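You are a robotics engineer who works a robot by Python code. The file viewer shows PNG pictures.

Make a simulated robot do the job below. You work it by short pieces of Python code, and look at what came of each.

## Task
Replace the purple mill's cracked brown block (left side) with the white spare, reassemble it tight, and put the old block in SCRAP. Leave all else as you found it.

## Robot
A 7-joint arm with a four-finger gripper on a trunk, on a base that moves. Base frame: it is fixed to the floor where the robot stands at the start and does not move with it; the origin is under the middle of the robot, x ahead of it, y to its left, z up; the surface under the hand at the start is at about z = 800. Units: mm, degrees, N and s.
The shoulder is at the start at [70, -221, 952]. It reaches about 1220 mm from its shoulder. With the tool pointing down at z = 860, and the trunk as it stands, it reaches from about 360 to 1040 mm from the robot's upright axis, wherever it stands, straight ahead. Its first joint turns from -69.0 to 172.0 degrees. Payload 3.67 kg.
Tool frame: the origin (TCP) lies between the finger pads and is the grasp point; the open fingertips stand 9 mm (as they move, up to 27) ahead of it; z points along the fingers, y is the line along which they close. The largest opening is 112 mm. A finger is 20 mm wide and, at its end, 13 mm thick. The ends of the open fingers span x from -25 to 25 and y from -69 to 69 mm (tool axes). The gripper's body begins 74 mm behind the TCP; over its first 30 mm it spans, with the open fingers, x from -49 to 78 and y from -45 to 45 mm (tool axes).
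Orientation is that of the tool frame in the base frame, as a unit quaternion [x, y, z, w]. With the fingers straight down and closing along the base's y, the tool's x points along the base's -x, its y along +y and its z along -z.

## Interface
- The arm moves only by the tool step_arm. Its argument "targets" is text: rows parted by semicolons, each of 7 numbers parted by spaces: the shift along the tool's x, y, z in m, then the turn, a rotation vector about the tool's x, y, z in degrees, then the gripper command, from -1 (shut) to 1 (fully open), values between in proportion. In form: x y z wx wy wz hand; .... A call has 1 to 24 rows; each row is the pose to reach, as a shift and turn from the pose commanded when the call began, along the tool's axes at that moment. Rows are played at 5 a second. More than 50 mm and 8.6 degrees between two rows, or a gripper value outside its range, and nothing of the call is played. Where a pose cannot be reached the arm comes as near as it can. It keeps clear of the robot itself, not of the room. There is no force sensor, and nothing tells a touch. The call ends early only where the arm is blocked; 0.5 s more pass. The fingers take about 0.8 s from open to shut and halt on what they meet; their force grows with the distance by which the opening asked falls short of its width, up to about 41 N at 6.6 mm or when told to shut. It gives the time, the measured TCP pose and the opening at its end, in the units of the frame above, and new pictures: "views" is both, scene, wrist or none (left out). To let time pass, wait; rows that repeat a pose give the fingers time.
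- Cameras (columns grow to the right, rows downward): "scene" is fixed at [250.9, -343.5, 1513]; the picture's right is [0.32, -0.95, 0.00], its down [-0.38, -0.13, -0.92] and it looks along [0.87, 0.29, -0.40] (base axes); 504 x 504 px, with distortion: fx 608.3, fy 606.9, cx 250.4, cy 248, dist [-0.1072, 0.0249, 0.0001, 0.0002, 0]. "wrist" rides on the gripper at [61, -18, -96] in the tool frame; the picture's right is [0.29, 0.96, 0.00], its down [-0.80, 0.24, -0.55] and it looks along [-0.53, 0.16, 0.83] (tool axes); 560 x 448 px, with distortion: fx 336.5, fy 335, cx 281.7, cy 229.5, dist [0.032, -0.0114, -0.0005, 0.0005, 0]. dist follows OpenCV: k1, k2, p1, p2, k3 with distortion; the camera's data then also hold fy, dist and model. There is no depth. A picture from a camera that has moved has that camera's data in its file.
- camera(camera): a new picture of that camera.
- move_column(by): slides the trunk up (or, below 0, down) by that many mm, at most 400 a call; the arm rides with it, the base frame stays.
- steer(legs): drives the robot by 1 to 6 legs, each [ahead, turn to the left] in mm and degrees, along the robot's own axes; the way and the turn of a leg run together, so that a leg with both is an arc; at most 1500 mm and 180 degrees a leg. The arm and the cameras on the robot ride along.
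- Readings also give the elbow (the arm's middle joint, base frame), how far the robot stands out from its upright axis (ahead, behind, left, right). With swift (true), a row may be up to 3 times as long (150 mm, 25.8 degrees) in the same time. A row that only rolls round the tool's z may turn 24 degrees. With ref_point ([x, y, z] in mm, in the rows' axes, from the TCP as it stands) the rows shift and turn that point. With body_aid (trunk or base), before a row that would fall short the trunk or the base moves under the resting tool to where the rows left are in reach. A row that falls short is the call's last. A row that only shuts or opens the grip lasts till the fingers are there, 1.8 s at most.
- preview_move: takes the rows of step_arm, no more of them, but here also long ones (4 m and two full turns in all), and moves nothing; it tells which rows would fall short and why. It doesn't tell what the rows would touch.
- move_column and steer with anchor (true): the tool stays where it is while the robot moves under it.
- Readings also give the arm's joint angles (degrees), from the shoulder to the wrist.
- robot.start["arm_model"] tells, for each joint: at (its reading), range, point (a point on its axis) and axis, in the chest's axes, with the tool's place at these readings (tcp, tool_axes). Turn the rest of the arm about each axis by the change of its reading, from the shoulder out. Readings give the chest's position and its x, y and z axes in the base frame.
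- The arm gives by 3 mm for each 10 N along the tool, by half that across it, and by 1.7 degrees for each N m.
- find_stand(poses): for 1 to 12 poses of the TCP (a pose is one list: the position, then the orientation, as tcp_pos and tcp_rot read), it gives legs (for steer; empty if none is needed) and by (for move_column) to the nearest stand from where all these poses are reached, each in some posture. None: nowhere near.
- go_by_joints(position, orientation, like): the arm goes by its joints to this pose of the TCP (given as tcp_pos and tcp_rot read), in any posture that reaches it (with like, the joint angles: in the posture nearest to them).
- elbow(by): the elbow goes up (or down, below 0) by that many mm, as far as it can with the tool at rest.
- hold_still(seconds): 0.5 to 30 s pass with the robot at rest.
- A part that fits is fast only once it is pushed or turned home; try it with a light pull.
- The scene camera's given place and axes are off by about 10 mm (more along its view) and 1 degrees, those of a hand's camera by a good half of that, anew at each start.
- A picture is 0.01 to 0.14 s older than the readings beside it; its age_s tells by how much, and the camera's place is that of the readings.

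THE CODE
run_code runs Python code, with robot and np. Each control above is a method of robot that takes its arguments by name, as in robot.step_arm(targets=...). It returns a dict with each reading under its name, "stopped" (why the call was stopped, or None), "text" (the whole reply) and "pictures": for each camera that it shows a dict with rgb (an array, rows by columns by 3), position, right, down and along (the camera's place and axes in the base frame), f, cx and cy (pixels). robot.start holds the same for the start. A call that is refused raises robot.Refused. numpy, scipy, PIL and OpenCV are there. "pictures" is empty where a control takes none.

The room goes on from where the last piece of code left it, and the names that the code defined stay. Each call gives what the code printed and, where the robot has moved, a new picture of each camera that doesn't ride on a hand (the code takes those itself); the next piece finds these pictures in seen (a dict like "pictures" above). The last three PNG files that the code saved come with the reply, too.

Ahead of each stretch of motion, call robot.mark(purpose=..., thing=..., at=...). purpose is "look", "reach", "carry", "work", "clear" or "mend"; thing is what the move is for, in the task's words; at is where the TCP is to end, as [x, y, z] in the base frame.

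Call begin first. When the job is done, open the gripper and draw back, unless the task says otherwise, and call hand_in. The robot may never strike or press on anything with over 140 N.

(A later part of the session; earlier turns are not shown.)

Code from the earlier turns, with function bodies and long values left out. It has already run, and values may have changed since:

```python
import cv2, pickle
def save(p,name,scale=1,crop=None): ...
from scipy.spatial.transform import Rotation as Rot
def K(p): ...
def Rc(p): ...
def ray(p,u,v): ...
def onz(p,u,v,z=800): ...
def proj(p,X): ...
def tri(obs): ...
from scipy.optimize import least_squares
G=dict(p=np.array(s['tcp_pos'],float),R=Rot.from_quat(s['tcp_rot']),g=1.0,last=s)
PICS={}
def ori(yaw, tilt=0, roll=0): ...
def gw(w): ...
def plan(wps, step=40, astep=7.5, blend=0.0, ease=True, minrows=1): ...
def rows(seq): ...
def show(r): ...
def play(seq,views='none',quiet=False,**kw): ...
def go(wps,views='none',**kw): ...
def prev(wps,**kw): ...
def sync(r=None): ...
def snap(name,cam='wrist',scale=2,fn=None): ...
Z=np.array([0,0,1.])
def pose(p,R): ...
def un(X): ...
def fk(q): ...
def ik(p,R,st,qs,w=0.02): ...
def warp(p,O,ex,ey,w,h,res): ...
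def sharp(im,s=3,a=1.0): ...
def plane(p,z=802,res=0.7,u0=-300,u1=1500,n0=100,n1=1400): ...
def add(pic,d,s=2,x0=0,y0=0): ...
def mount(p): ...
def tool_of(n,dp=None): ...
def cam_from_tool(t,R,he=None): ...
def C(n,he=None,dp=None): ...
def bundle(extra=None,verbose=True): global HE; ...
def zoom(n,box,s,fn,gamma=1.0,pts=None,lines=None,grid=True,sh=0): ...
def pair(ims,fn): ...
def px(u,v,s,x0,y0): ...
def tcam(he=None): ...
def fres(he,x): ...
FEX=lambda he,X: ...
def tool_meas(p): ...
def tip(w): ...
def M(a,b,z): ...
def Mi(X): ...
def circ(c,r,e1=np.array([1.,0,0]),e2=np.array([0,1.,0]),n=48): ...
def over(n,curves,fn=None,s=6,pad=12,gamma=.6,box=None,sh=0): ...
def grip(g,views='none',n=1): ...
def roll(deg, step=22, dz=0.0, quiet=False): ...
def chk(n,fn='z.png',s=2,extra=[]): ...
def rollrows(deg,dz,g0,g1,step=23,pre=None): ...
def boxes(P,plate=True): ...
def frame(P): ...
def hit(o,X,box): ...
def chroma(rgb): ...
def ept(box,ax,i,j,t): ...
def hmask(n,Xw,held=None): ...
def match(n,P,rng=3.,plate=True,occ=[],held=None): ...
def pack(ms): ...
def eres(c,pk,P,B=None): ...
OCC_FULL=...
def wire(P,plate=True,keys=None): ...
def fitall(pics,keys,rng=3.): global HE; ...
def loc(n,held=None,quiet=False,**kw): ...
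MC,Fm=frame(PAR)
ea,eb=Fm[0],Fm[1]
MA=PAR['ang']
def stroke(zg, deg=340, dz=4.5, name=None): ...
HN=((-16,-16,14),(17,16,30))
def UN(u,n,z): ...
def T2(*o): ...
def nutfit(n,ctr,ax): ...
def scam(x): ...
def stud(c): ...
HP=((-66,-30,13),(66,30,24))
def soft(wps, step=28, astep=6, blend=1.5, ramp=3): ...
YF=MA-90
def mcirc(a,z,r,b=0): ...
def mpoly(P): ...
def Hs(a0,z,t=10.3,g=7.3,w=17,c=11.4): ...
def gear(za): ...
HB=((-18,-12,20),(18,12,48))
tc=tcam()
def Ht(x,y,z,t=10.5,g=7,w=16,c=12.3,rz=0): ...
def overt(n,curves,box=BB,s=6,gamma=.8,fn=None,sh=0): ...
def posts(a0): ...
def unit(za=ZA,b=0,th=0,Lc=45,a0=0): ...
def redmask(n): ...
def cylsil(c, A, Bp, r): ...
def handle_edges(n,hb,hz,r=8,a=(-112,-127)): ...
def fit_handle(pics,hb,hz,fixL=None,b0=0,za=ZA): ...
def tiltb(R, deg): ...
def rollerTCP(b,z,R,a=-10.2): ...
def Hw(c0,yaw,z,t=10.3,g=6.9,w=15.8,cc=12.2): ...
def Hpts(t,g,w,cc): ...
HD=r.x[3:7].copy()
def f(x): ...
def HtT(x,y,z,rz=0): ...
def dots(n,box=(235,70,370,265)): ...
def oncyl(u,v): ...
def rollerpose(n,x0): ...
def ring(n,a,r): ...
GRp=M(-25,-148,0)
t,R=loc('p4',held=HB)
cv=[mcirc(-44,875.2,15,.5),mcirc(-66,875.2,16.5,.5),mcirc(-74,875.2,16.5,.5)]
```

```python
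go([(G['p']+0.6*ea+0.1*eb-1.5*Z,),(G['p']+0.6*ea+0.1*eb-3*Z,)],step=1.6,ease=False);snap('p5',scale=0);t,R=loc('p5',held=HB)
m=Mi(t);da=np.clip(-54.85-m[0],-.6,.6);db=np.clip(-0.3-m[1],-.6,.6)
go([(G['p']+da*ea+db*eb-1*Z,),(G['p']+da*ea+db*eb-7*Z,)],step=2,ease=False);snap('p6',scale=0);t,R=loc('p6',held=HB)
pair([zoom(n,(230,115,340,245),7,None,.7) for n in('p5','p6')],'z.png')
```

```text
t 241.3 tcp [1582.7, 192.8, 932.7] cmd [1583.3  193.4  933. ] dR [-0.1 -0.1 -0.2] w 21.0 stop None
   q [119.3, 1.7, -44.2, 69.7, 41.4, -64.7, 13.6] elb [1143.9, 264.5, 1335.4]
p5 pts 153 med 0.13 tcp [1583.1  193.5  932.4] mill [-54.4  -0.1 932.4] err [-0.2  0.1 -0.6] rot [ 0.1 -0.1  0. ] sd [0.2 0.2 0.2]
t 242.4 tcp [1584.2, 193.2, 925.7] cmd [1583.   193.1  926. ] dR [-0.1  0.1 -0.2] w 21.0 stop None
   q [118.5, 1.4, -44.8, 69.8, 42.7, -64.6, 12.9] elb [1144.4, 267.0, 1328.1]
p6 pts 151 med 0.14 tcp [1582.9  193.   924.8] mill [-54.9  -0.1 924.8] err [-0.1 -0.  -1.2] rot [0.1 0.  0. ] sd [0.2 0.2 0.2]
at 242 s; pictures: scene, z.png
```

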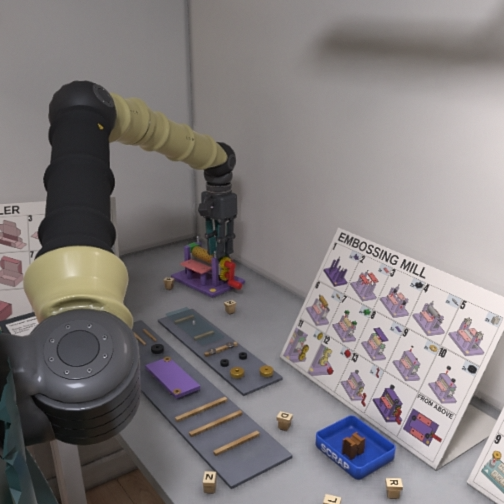

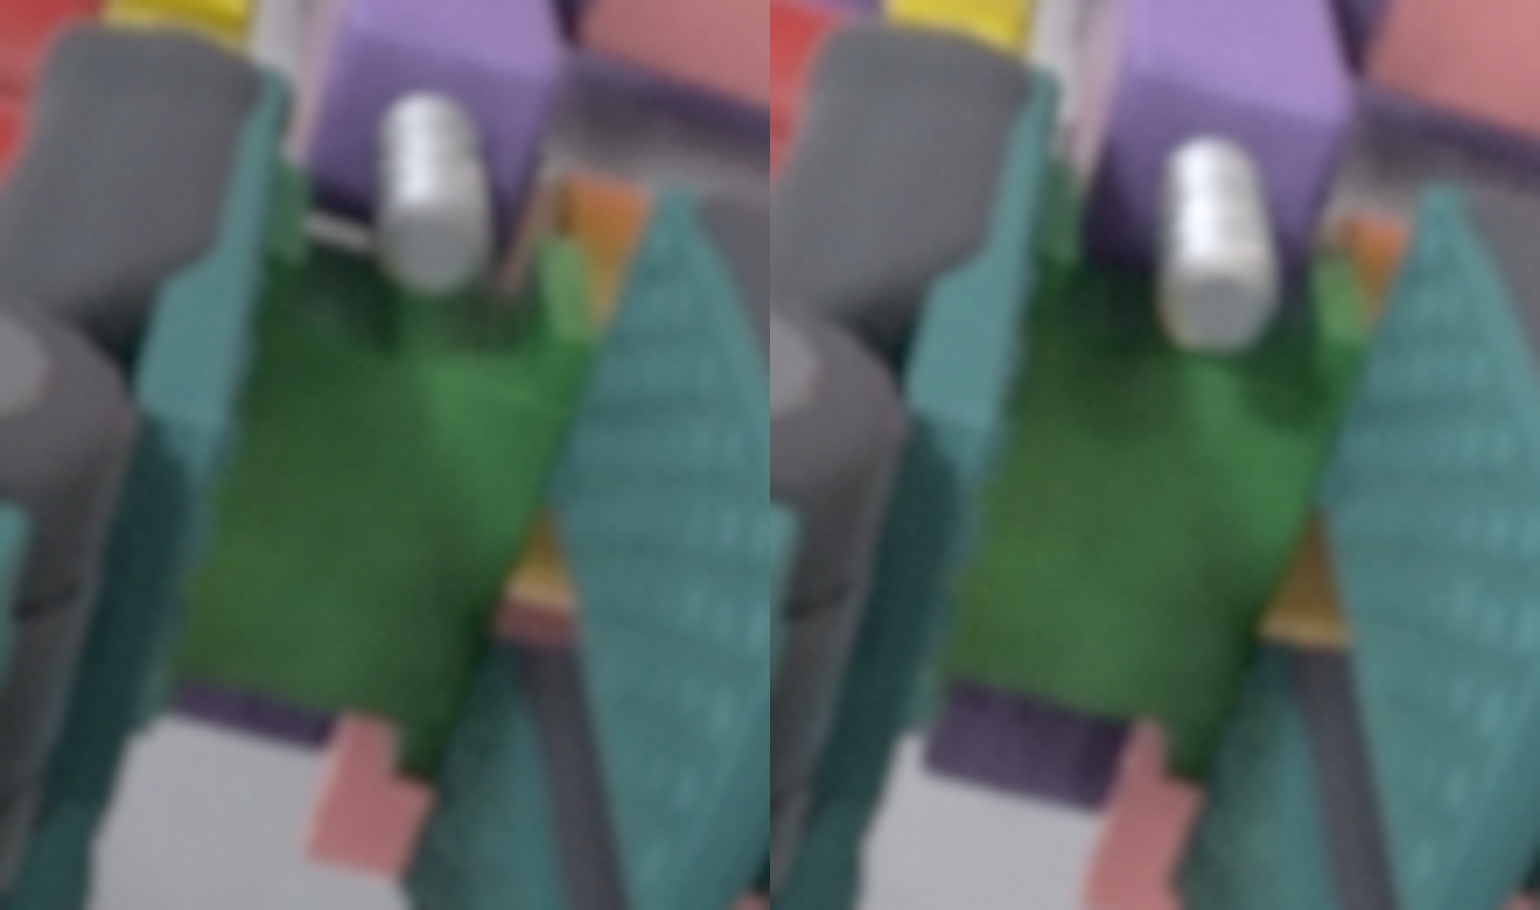

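```python
P=G['p'].copy();P[2]=918.0
go([(P,)],step=4);snap('p7',scale=0);loc('p7',held=HB)
robot.mark(purpose='clear',thing="the right green block",at=[float(x) for x in G['p']+30*Z])
grip(gw(29));snap('p8',scale=0);loc('p8',held=HB)
cv=[Hs(-55.2,891.3,*HD)]+posts(-55.2)
pair([over(n,cv,s=5,gamma=.7,box=(230,115,340,265)) for n in('h3','p7','p8')],'z.png')
```

```text
t 243.2 tcp [1582.2, 192.2, 917.3] cmd [1583.   193.1  918. ] dR [ 0.   0.  -0.2] w 21.0 stop None
   q [118.2, 1.5, -44.5, 70.1, 42.8, -63.9, 12.8] elb [1145.7, 270.0, 1328.7]
p7 pts 140 med 0.07 tcp [1582.4  193.4  917.5] mill [-54.8  -0.7 917.5] err [-0.6  0.3 -0.5] rot [ 0.  -0.1  0. ] sd [0.1 0.1 0.2]
t 243.9 tcp [1582.9, 194.6, 917.8] cmd [1583.   193.1  918. ] dR [-0.4 -0.  -0.1] w 28.5 stop None
   q [118.3, 1.4, -44.4, 70.3, 42.8, -63.8, 12.8] elb [1144.8, 269.3, 1325.9]
p8 pts 144 med 0.09 tcp [1581.9  193.6  917.7] mill [-54.9  -1.3 917.7] err [-1.2  0.5 -0.3] rot [ 0.1 -0.2 -0. ] sd [0.1 0.1 0.2]
at 244 s; pictures: scene, z.png
```

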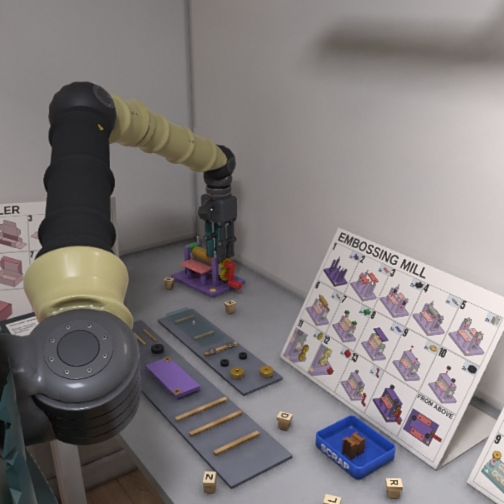

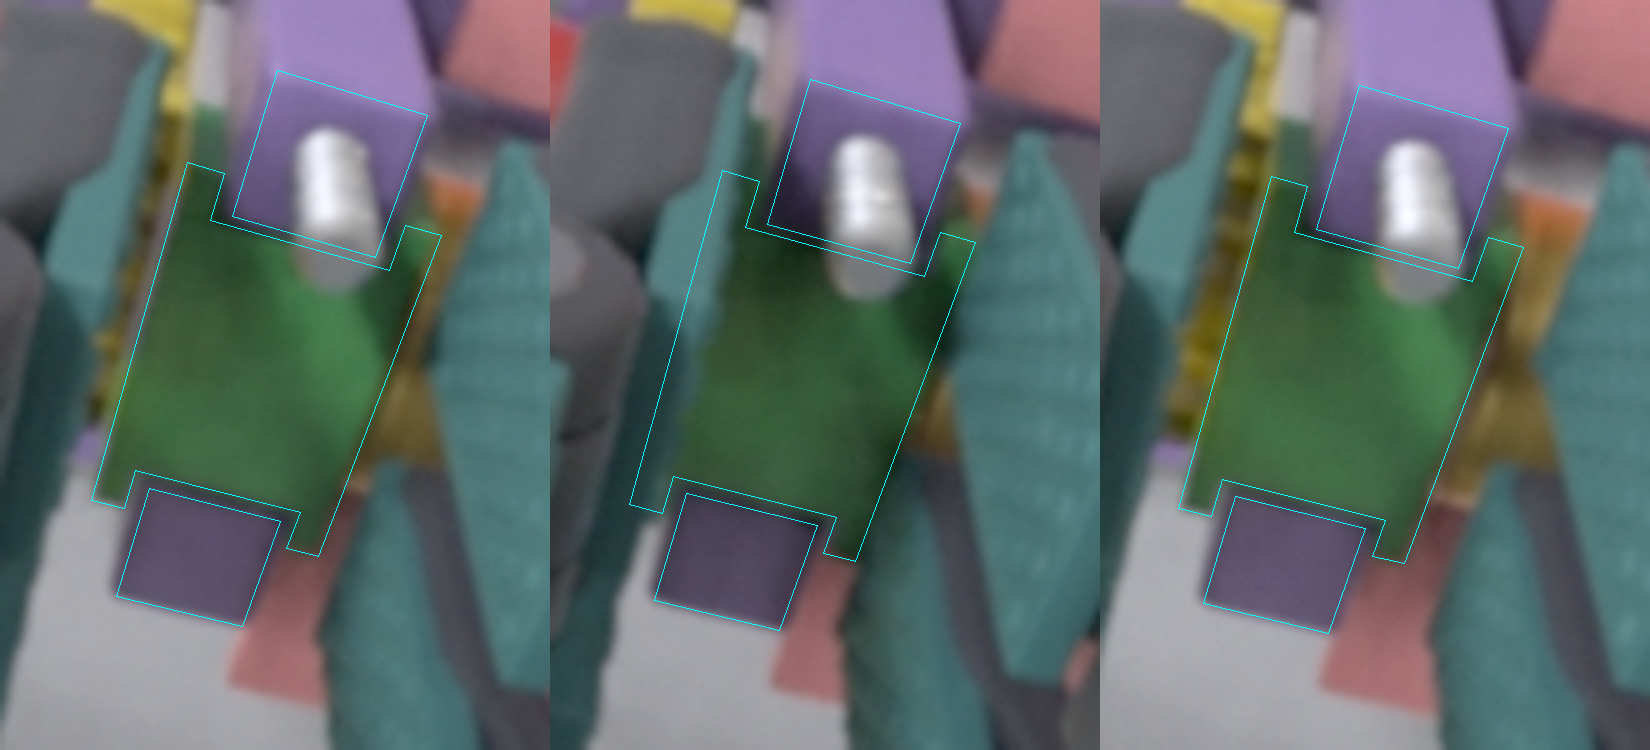

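```python
robot.mark(purpose='reach',thing="the mill's top plate with its washers",at=[1146,128,837])
go([(M(-55,-1,948),),(M(-85,-70,960),ori(YF+12),gw(40)),(UN(790,865,915),ori(52),gw(68)),(UN(777,851.5,868),ori(54))],step=42,astep=8,blend=1.)
snap('q1',scale=0);t,R=tool_of('q1');print(un(t))
def washers(n):
    f=np.asarray(PICS[n]['rgb']).astype('float32');m=((f[...,0]+f[...,1])/2-f[...,2])/(f.sum(2)/3+20)
    N,lab,st,ce=cv2.connectedComponentsWithStats((m>.3).astype('uint8'));return [(ce[i].round(1),st[i,4]) for i in range(1,N) if st[i,4]>80]
print(washers('q1'),washers('g6'))
zoom('q1',(0,0,560,448),2,'q1.png',.9)
```

```text
t 247.2 tcp [1144.9, 129.3, 870.1] cmd [1145.6  128.1  868. ] dR [ 0.2 -0.1 -0. ] w 67.4 stop None
   q [152.3, 4.1, -21.5, 139.2, 25.3, -14.7, -64.4] elb [987.0, 145.5, 1545.8]
[777.7 850.4 869.5]
[(array([367.4,  50.8]), np.int32(1154)), (array([ 58.5, 170.8]), np.int32(353)), (array([547.9, 225.8]), np.int32(92)), (array([217.2, 247. ]), np.int32(466)), (array([527.4, 337.1]), np.int32(6528))] [(array([388.7,  65.7]), np.int32(1706)), (array([ 17.8, 202.1]), np.int32(575)), (array([207.7, 288. ]), np.int32(593)), (array([526.4, 353. ]), np.int32(5062))]
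at 247 s; pictures: scene, q1.png
```

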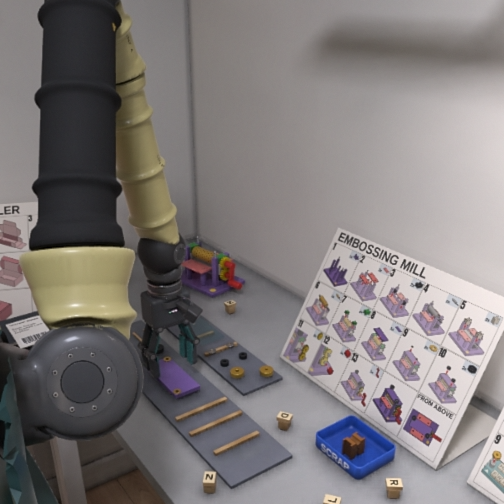

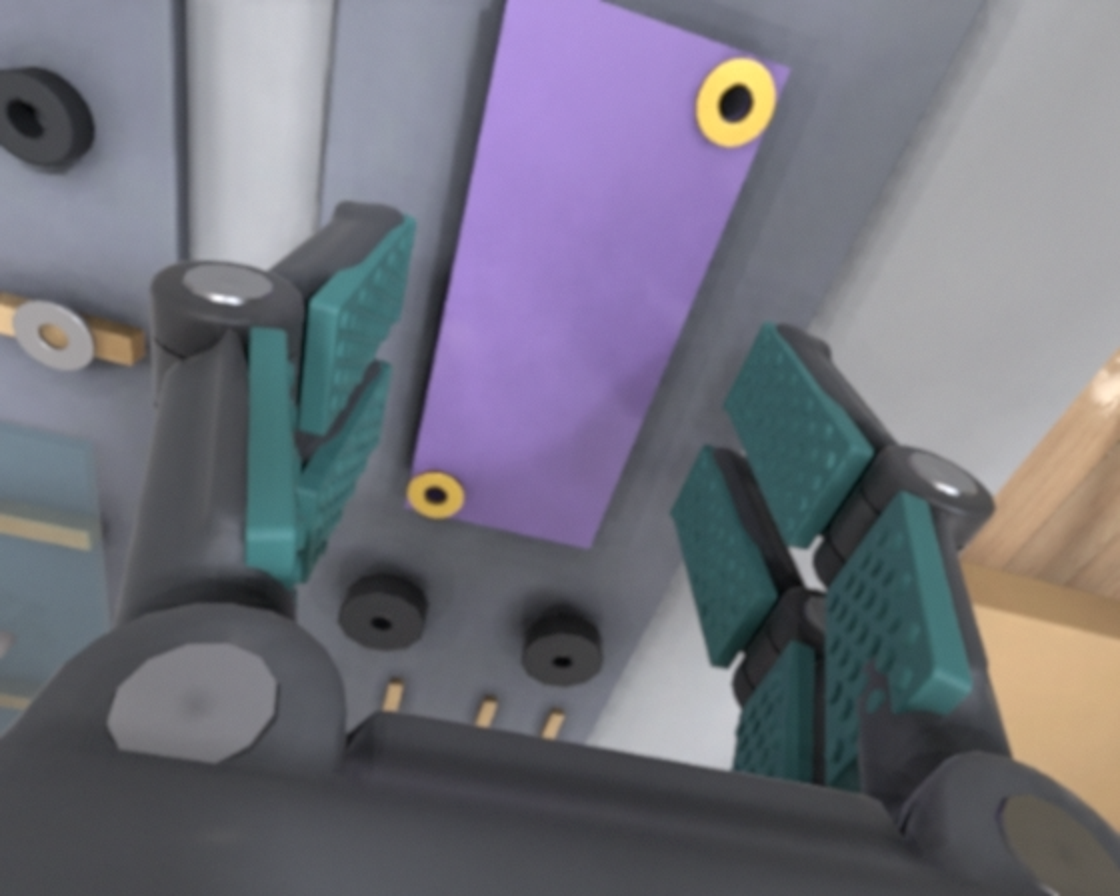

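```python
def wcent(n):
    f=np.asarray(PICS[n]['rgb']).astype('float32');m=((f[...,0]+f[...,1])/2-f[...,2])/(f.sum(2)/3+20)
    N,lab,st,ce=cv2.connectedComponentsWithStats((m>.2).astype('uint8'));o=[]
    for tgt in((380,60),(212,270)):
        i=min([i for i in range(1,N) if 300<st[i,4]<2500],key=lambda i:np.linalg.norm(ce[i]-tgt))
        mk=(lab==i).astype('uint8');cs,_=cv2.findContours(mk,cv2.RETR_EXTERNAL,cv2.CHAIN_APPROX_NONE);fm=np.zeros_like(mk);cv2.fillPoly(fm,cs,1);yy,xx=np.where(fm);o.append((xx.mean(),yy.mean()))
    return np.array(o)
W0=np.array([[55.2,19.3,0],[-55.2,-19.3,0]])
def platepose(n):
    U=wcent(n);r=least_squares(lambda x:(proj(tc,Rot.from_euler('z',x[3],degrees=True).apply(W0)+x[:3])-U).ravel(),[0,0,16,0]);print(n,np.round(r.x,2).tolist());return r.x
for n in('g4','g6','g7'): platepose(n)
x4=platepose('g4');x=platepose('q1')
d=G['R'].apply(x[:3]-x4[:3]);print(d)
go([(G['p']+d,G['R']*Rot.from_euler('z',x[3]-x4[3],degrees=True),gw(63))],step=14);snap('q2',scale=0);platepose('q2')
```

```text
g4 [1.07, -0.32, 15.26, -0.16]
g6 [1.15, -0.33, 14.78, -0.15]
g7 [1.32, 0.04, 11.27, -0.13]
g4 [1.07, -0.32, 15.26, -0.16]
q1 [1.95, -0.89, 45.81, -0.09]
[ -0.1  -1.  -30.5]
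t 248.2 tcp [1143.0, 127.2, 837.7] cmd [1145.5  127.1  837.5] dR [ 0.2 -0.1 -0.1] w 63.7 stop None
   q [148.8, 7.2, -20.2, 139.0, 25.1, -10.1, -64.7] elb [1021.5, 136.4, 1526.2]
q2 [-0.09, -0.38, 14.53, -0.12]
at 248 s; pictures: scene
```

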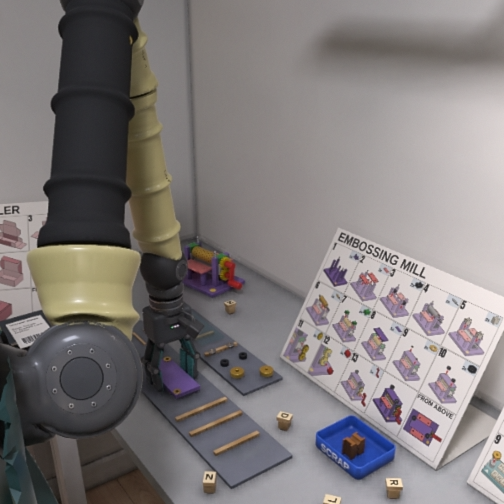

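```python
play([(G['p'],G['R'],g) for g in(gw(56.5),gw(52),-1)]);snap('q3',scale=0);x=platepose('q3')
robot.mark(purpose='carry',thing="the mill's top plate with its washers",at=[float(MC[0]),float(MC[1]),916])
t4,R4=tool_of('g4');pc=t4+R4.apply(x4[:3]);print('plate centre when lifted off',Mi(pc))
Rp=ori(MA+.1);Pp=MC-Rp.apply([x[0],x[1]+.32,0]);print(Mi(Pp))
seq=soft([(G['p']+45*Z,),(UN(830,920,935),ori(56)),(M(-40,-50,962),Rp),(Pp+958*Z,),(Pp+941*Z,)],step=32,blend=1.);print(len(seq))
play(seq);snap('q4',scale=0)
STATE=dict(plate=False,occ=OCC_FULL[2:]+[((45,9,890),(65,29,914)),((-65,-29,890),(-45,-9,914))])
t,R=loc('q4',held=HP);x=platepose('q4')
def platerep(n):
    t,R=tool_of(n);x=platepose(n);W=t+R.apply(Rot.from_euler('z',x[3],degrees=True).apply(W0)+x[:3]);print(n,'washers in mill frame',np.round(Mi(W[0]),2).tolist(),np.round(Mi(W[1]),2).tolist());return np.array([Mi(w) for w in W])
loc('g4',held=HP);platerep('g4');platerep('q4')
pair([zoom(n,(330,0,450,120),6,None,.9) for n in('g4','q4')],'z.png');zoom('q4',(0,0,560,448),2,'q4.png',.9)
```

```text
t 249.8 tcp [1143.3, 127.5, 837.7] cmd [1145.5  127.1  837.5] dR [ 0.2 -0.1 -0.1] w 54.0 stop None
   q [148.8, 7.2, -20.2, 139.0, 25.1, -10.2, -64.6] elb [1021.5, 136.4, 1526.2]
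q3 [0.28, 0.26, 14.83, -0.03]
plate centre when lifted off [ -0.    0.2 924.9]
[0.3 0.6 0. ]
21
t 254.3 tcp [1606.9, 241.5, 942.0] cmd [1607.6  242.4  941. ] dR [-0.3  0.1 -0. ] w 54.0 stop None
   q [122.7, 10.9, -24.5, 61.3, 16.7, -63.3, -59.4] elb [1167.2, 193.1, 1351.7]
q4 pts 24 med 0.08 tcp [1607.6  241.3  941.1] mill [ -0.8   1.  941.1] err [-0.1 -1.1  0.1] rot [0.1 0.3 0.1] sd [0.3 0.3 0.4]
q4 [0.26, 0.15, 14.86, -0.02]
g4 pts 23 med 0.09 tcp [1607.4  243.4  940.1] mill [  1.1  -0.1 940.1] err [-0.1 -0.  -1.2] rot [ 0.   0.2 -0.2] sd [0.3 0.3 0.4]
g4 [1.07, -0.32, 15.26, -0.16]
g4 washers in mill frame [-55.24, -19.05, 925.0] [55.18, 19.47, 924.75]
q4 [0.26, 0.15, 14.86, -0.02]
q4 washers in mill frame [-56.31, -18.3, 926.39] [54.22, 19.93, 926.05]
at 254 s; pictures: scene, z.png, q4.png
```

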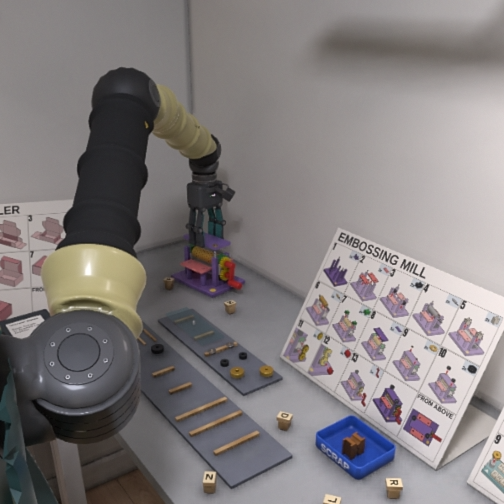

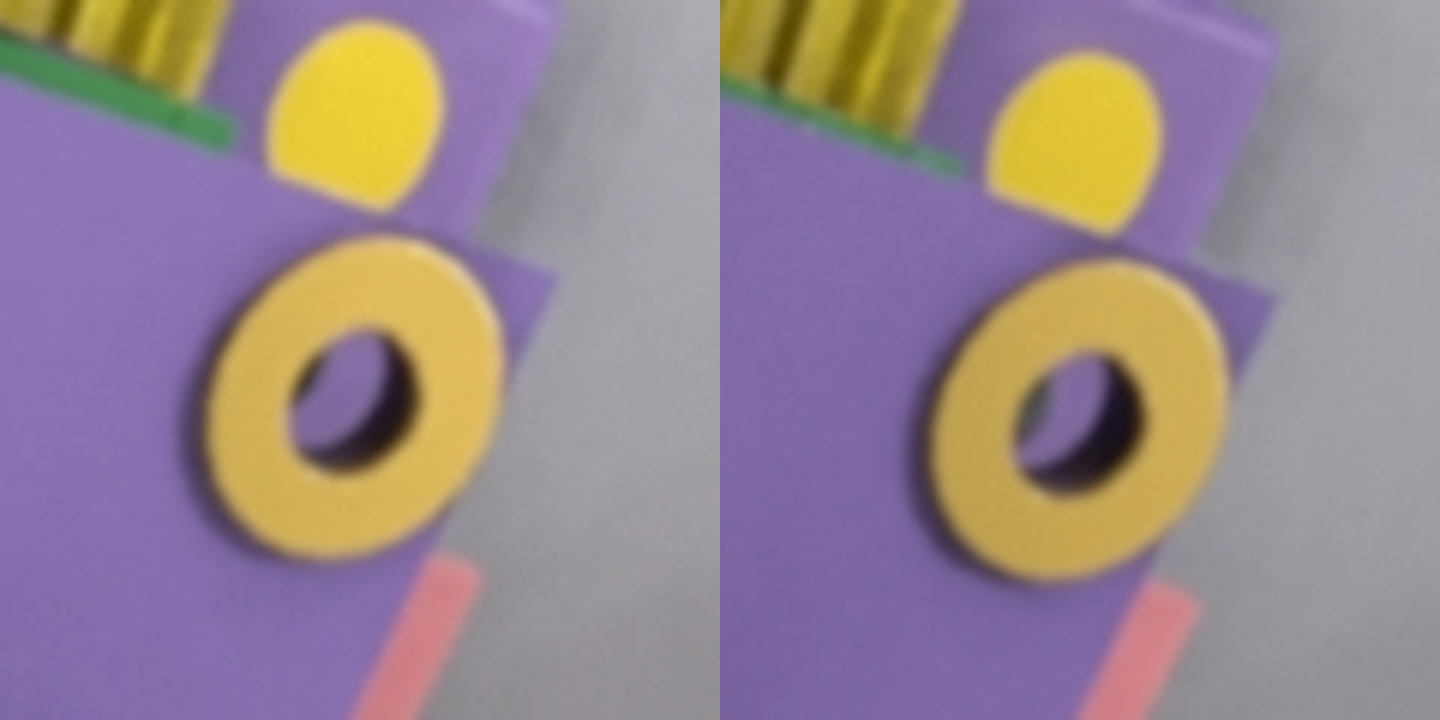

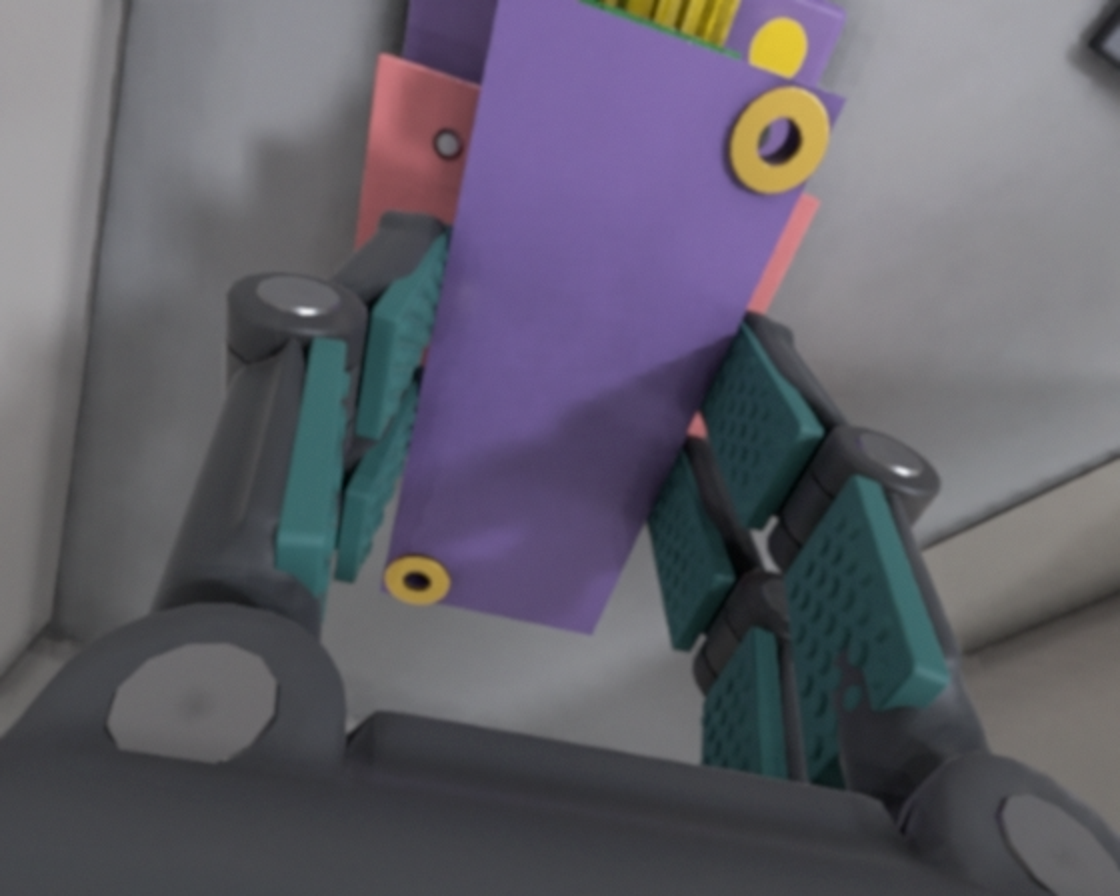

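```python
go([(G['p']+1.0*ea-0.65*eb-4*Z,)],step=2,ease=False);snap('q5',scale=0);loc('q5',held=HP);W=platerep('q5')
zoom('q5',(330,0,450,120),7,'z.png',.7)
```

```text
t 255.3 tcp [1608.4, 243.8, 936.3] cmd [1607.5  243.6  937. ] dR [-0.3  0.1 -0. ] w 54.0 stop None
   q [122.3, 10.9, -24.3, 61.1, 16.8, -63.1, -59.3] elb [1168.4, 193.5, 1346.3]
q5 pts 33 med 0.07 tcp [1608.2  243.3  936.1] mill [  1.4   0.7 936.1] err [ 0.7 -0.3 -0.9] rot [-0.1  0.3  0. ] sd [0.3 0.3 0.2]
q5 [0.26, 0.14, 14.89, 0.0]
q5 washers in mill frame [-54.18, -18.68, 921.45] [56.3, 19.71, 920.9]
at 255 s; pictures: scene, z.png
```

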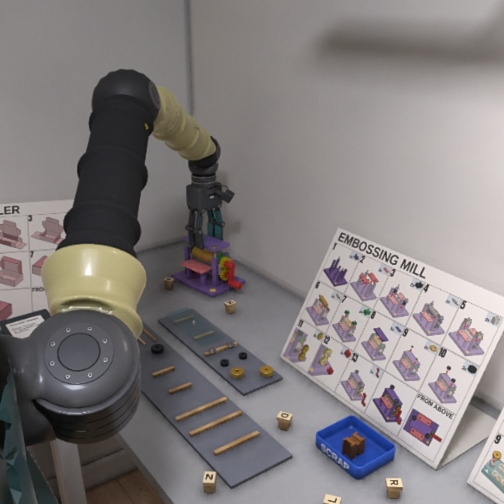

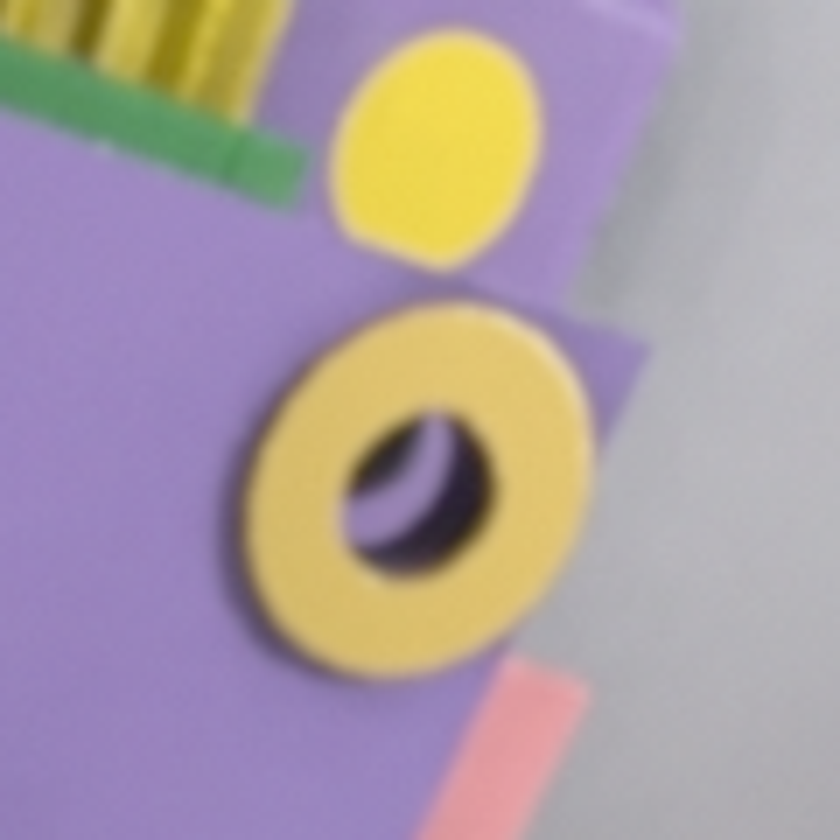

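```python
go([(G['p']-0.8*ea-0.4*eb-0.5*Z,),(G['p']-0.8*ea-0.4*eb-5*Z,)],step=1.7,ease=False);snap('q6',scale=0);loc('q6',held=HP);W=platerep('q6')
pair([zoom('q6',(330,0,450,120),7,None,.7),zoom('q6',(180,260,240,320),10,None,.7)],'z.png')
```

```text
t 256.2 tcp [1605.8, 243.5, 932.4] cmd [1606.8  243.1  932. ] dR [-0.3  0.2 -0.2] w 54.0 stop None
   q [122.3, 10.8, -24.2, 61.6, 16.8, -62.5, -59.4] elb [1168.4, 193.5, 1346.3]
q6 pts 35 med 0.08 tcp [1606.4  243.   931.9] mill [  0.3  -0.7 931.9] err [-0.3 -0.1 -0.1] rot [0.  0.3 0.1] sd [0.3 0.3 0.2]
q6 [0.26, 0.15, 14.87, -0.03]
q6 washers in mill frame [-55.3, -20.02, 917.29] [55.25, 18.16, 916.88]
at 256 s; pictures: scene, z.png
```

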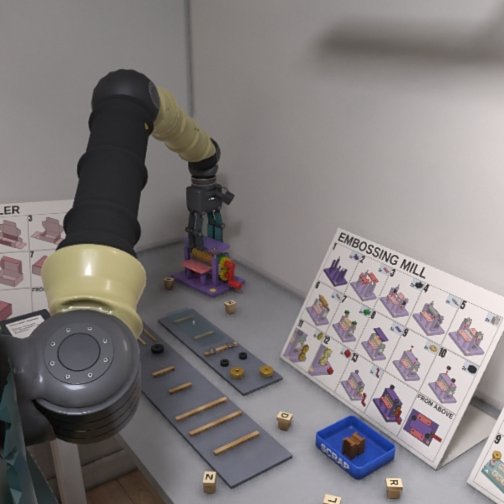

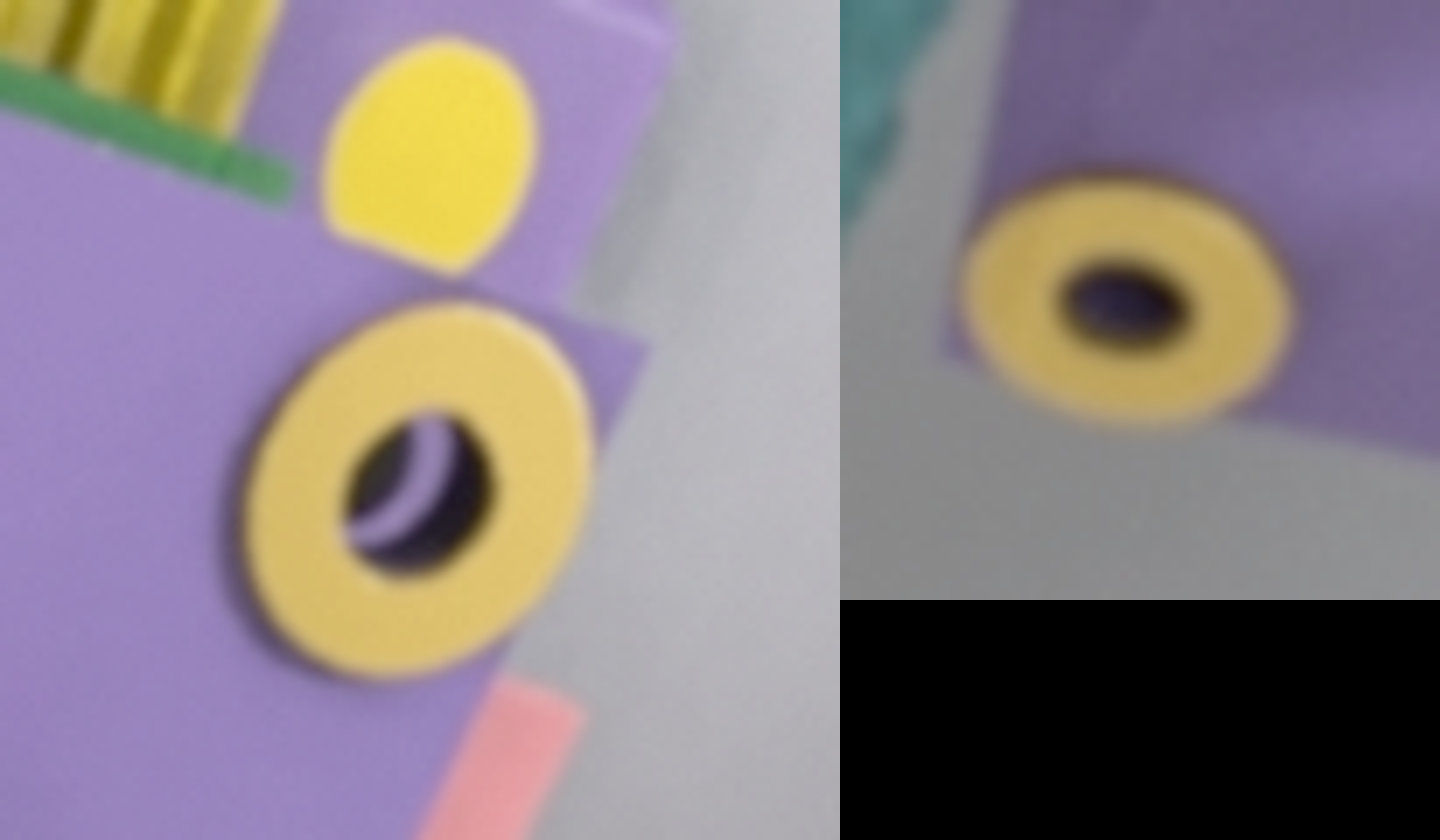

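```python
import inspect
snap('r0',scale=2)
pair([zoom('r0',(330,0,450,120),5,None,gamma=.8),zoom('r0',(170,250,250,330),7,None,gamma=.8)],'r0z.png')
pair([zoom('g3',(330,0,450,120),5,None,gamma=.8),zoom('g3',(170,250,250,330),7,None,gamma=.8)],'g3z.png')
print(STATE.keys(), HP, HN)
print(PICS['g3']['cmd'],PICS['g2']['cmd'])
print(Mi(tool_of('g3')[0]))
```

```text
dict_keys(['plate', 'occ']) ((-66, -30, 13), (66, 30, 24)) ((-16, -16, 14), (17, 16, 30))
(array([1607.5,  243.4,  917.3]), array([-0.5,  0.8,  0. ,  0. ])) (array([1607.5,  243.4,  917.3]), array([-0.5,  0.8,  0. ,  0. ]))
[  1.4  -0.  916.6]
at 256 s; pictures: r0.png, r0z.png, g3z.png
```

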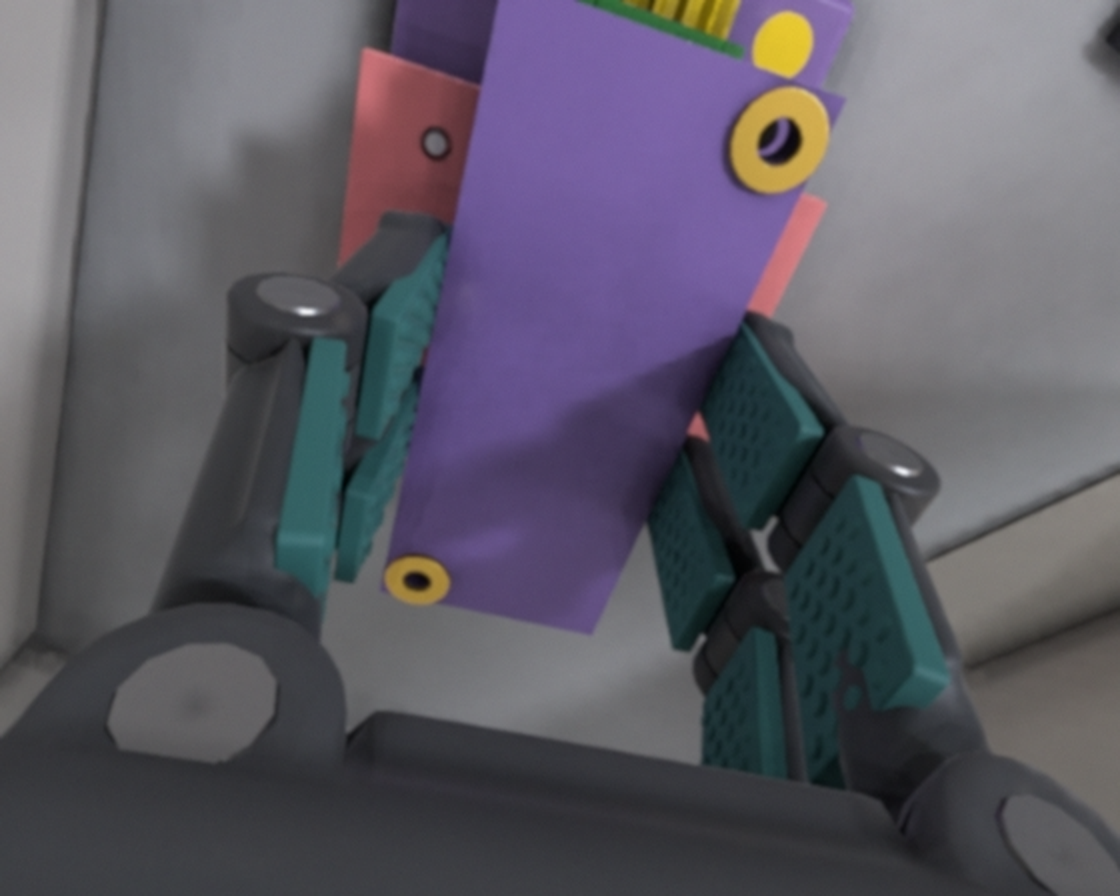

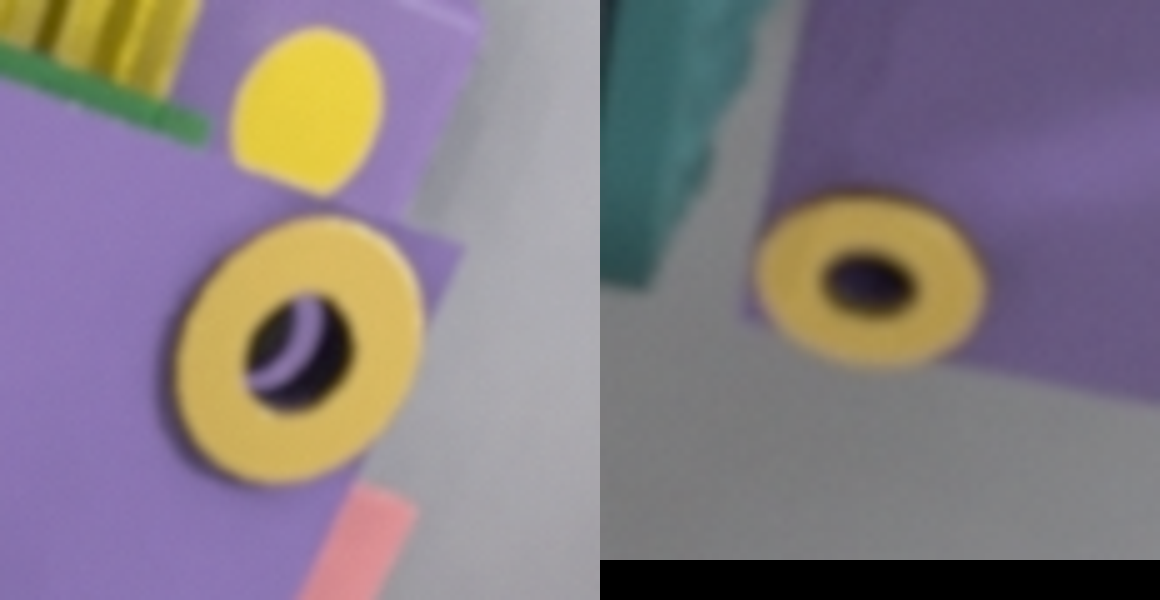

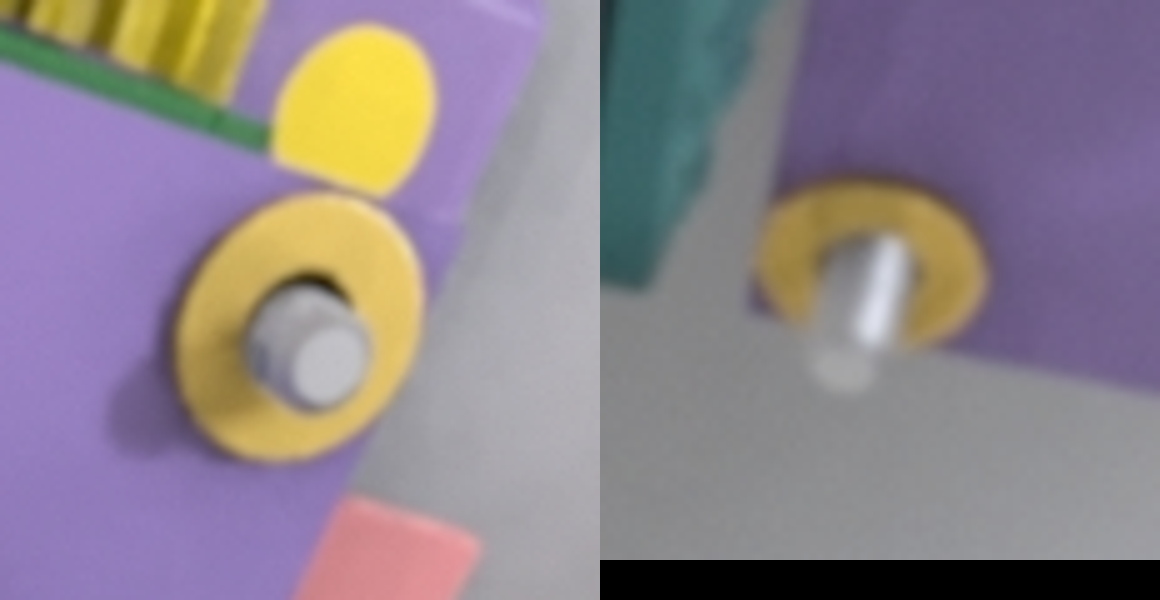

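```python
eb_=M(0,1,0)-M(0,0,0);ea_=M(1,0,0)-M(0,0,0)
robot.mark(purpose='carry',thing='top plate with its washers',at=[1606.2,243.4,915.5])
p=G['p']+.7*eb_+np.array([0,0,-4.5])
go([(p,None,None)],step=2,ease=False)
snap('r1',scale=0);loc('r1',held=HP);platerep('r1')
pair([zoom('r1',(330,0,450,120),5,None,gamma=.8),zoom('r1',(170,250,250,330),7,None,gamma=.8)],'r1z.png')
```

```text
t 257.2 tcp [1605.9, 242.9, 928.3] cmd [1607.4  242.8  927.5] dR [-0.3  0.2 -0.2] w 54.0 stop None
   q [121.7, 10.5, -25.0, 61.6, 18.0, -62.4, -60.0] elb [1168.5, 197.1, 1346.1]
r1 pts 34 med 0.07 tcp [1606.9  242.8  927.2] mill [  0.3  -0.2 927.2] err [-0.4 -0.  -0.3] rot [-0.   0.3  0.1] sd [0.2 0.3 0.2]
r1 [0.26, 0.16, 14.84, -0.03]
r1 washers in mill frame [-55.29, -19.47, 912.55] [55.27, 18.67, 912.08]
at 257 s; pictures: scene, r1z.png
```

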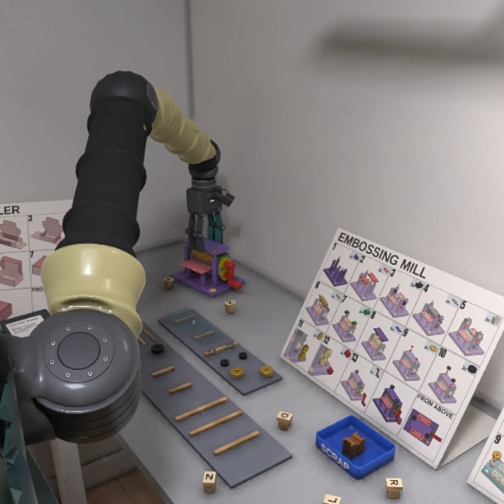

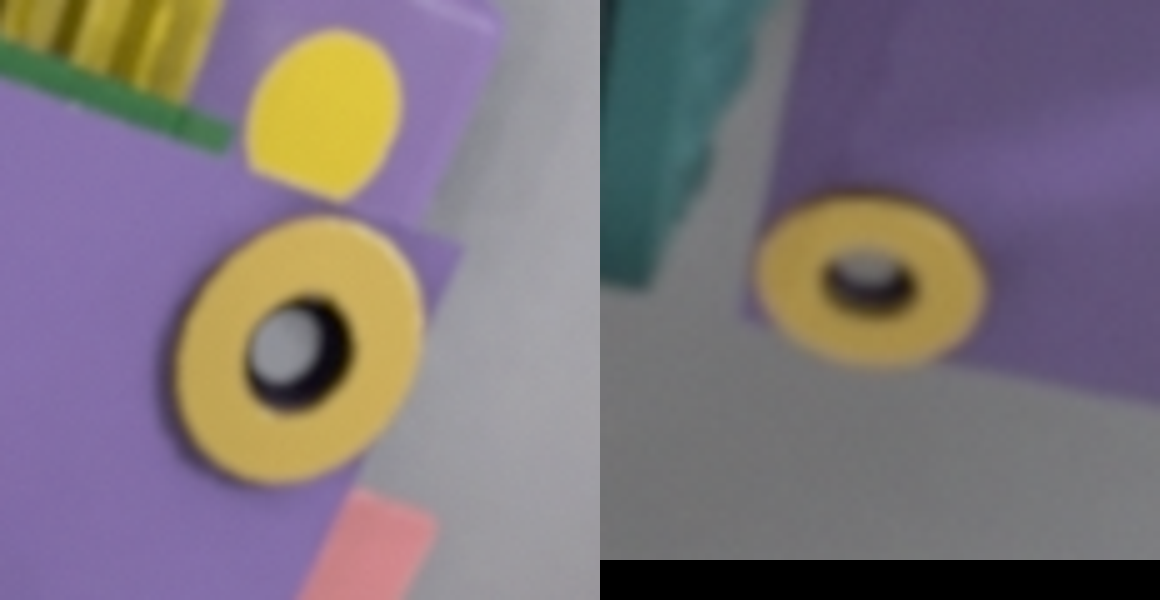

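```python
p=G['p']+.3*eb_;p[2]=915.8
go([(G['p']+.3*eb_+np.array([0,0,-3]),None,None),(p,None,None)],step=2,ease=False)
snap('r2',scale=2);loc('r2',held=HP);platerep('r2')
pair([zoom('r2',(330,0,450,120),5,None,gamma=.8),zoom('r2',(170,250,250,330),7,None,gamma=.8)],'r2z.png')
```

```text
t 258.8 tcp [1606.4, 242.6, 917.0] cmd [1607.7  242.6  915.8] dR [ 0.  0. -0.] w 54.0 stop None
   q [121.1, 10.6, -24.7, 61.8, 18.0, -61.4, -60.0] elb [1170.6, 198.3, 1337.8]
r2 pts 30 med 0.14 tcp [1606.8  242.7  916.7] mill [  0.2  -0.2 916.7] err [-0.8  0.1  0.9] rot [0. 0. 0.] sd [0.2 0.2 0.3]
r2 [0.35, 0.58, 16.29, 0.12]
r2 washers in mill frame [-55.38, -20.13, 900.37] [55.02, 18.46, 900.38]
at 259 s; pictures: scene, r2.png, r2z.png
```

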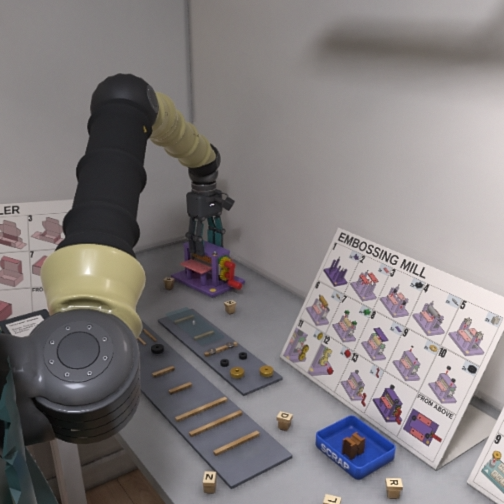

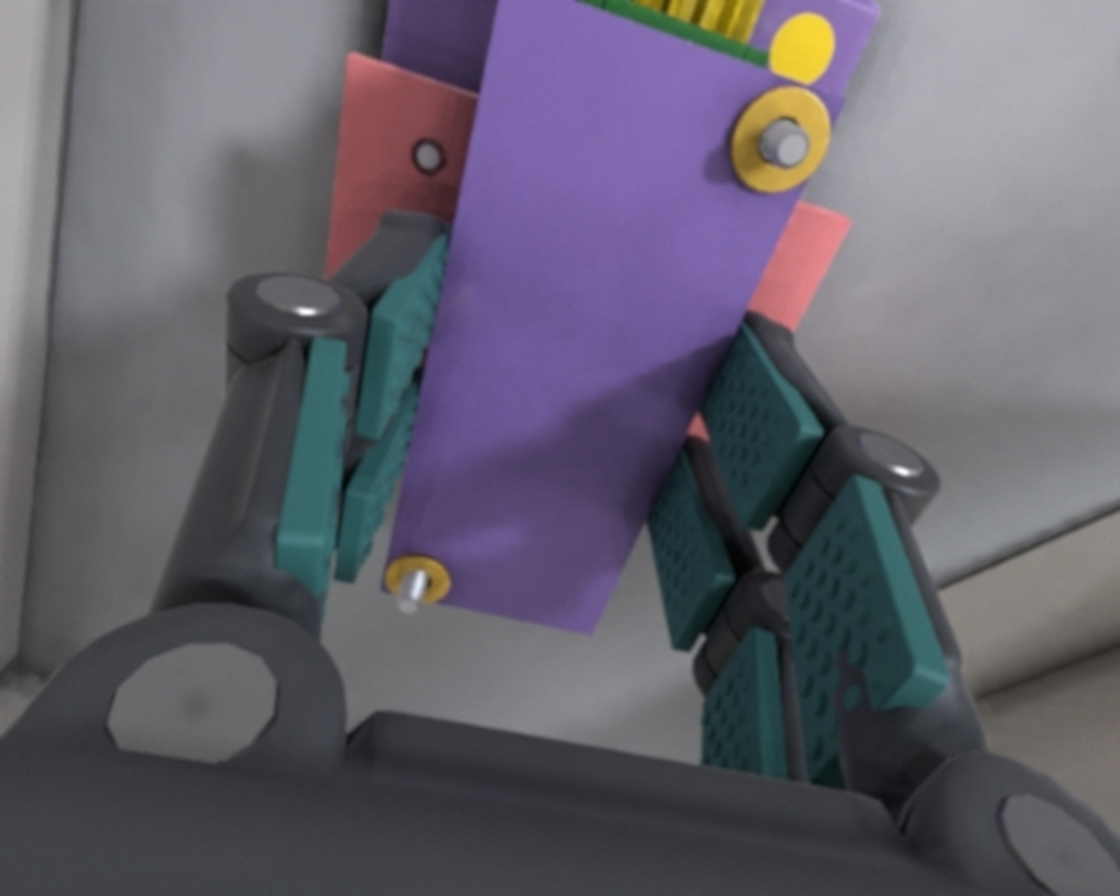

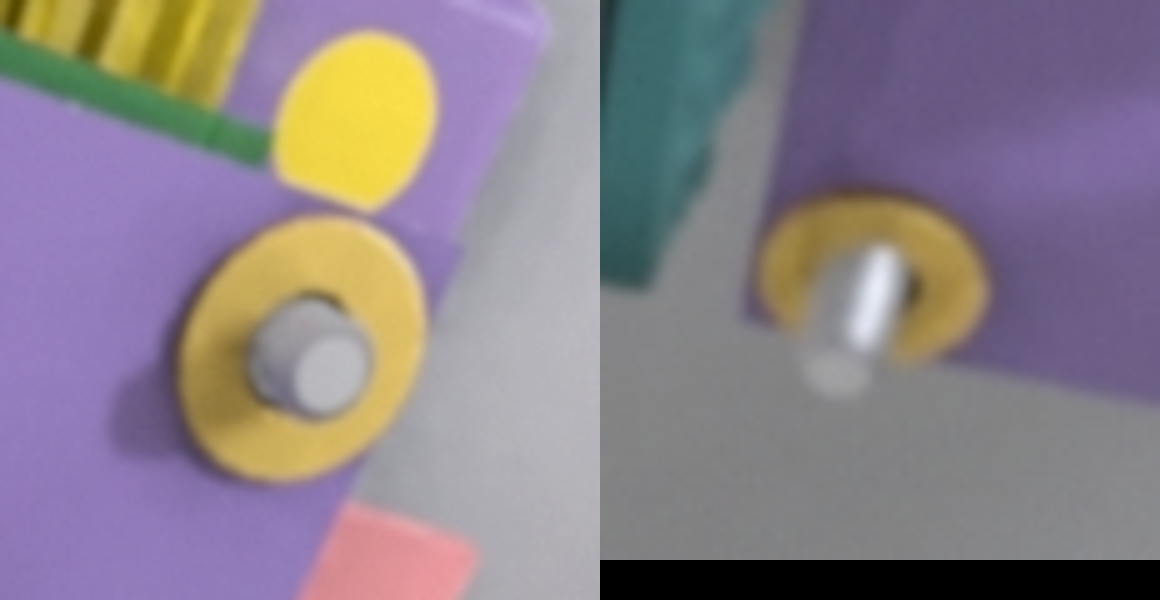

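```python
print(OCC_FULL)
robot.mark(purpose='clear',thing='top plate',at=[1607,242,960])
grip(gw(68))
snap('r3',scale=0)
p0=G['p'].copy()
robot.mark(purpose='reach',thing='left nut',at=[1232.9,203.7,872])
R45=ori(45)
wps=[(p0+[0,0,42],None,gw(68)),(np.array([1560,232,975.]),ori(62),gw(60)),(np.array([1330,205,965.]),ori(50),gw(46)),(np.array([1240,204,905.]),R45,gw(42)),(np.array([1232.9,203.7,872.]),R45,gw(42))]
seq=soft(wps,step=32,blend=1.0,ramp=3)
print(len(seq));print([np.round(s[0]).tolist() for s in seq])
play(seq)
snap('r4',scale=2)
pair([zoom('r3',(330,0,450,120),5,None,gamma=.8),zoom('r3',(170,250,250,330),7,None,gamma=.8)],'r3z.png')
```

```text
[((40, 5, 900), (70, 34, 919)), ((-70, -34, 900), (-40, -5, 919)), ((-135, -20, 812), (-62, 20, 895)), ((-66, -17, 812), (66, 17, 894))]
t 259.4 tcp [1607.5, 243.3, 916.2] cmd [1607.7  242.6  915.8] dR [ 0.   0.  -0.2] w 68.4 stop None
   q [121.0, 10.6, -24.7, 61.8, 18.0, -61.2, -60.1] elb [1172.3, 200.5, 1336.8]
18
[[1608.0, 243.0, 922.0], [1607.0, 243.0, 938.0], [1597.0, 240.0, 955.0], [1576.0, 236.0, 968.0], [1546.0, 231.0, 973.0], [1514.0, 227.0, 973.0], [1483.0, 223.0, 972.0], [1451.0, 219.0, 970.0], [1420.0, 216.0, 969.0], [1391.0, 212.0, 968.0], [1360.0, 208.0, 966.0], [1330.0, 206.0, 960.0], [1302.0, 205.0, 946.0], [1278.0, 204.0, 930.0], [1254.0, 204.0, 911.0], [1239.0, 204.0, 893.0], [1234.0, 204.0, 878.0], [1233.0, 204.0, 872.0]]
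t 263.4 tcp [1232.7, 203.8, 872.6] cmd [1232.9  203.7  872. ] dR [ 0.   0.  -0.2] w 41.5 stop None
   q [145.6, -2.3, -19.8, 125.3, 30.6, -25.6, -53.5] elb [996.6, 222.7, 1514.8]
at 263 s; pictures: scene, r4.png, r3z.png
```

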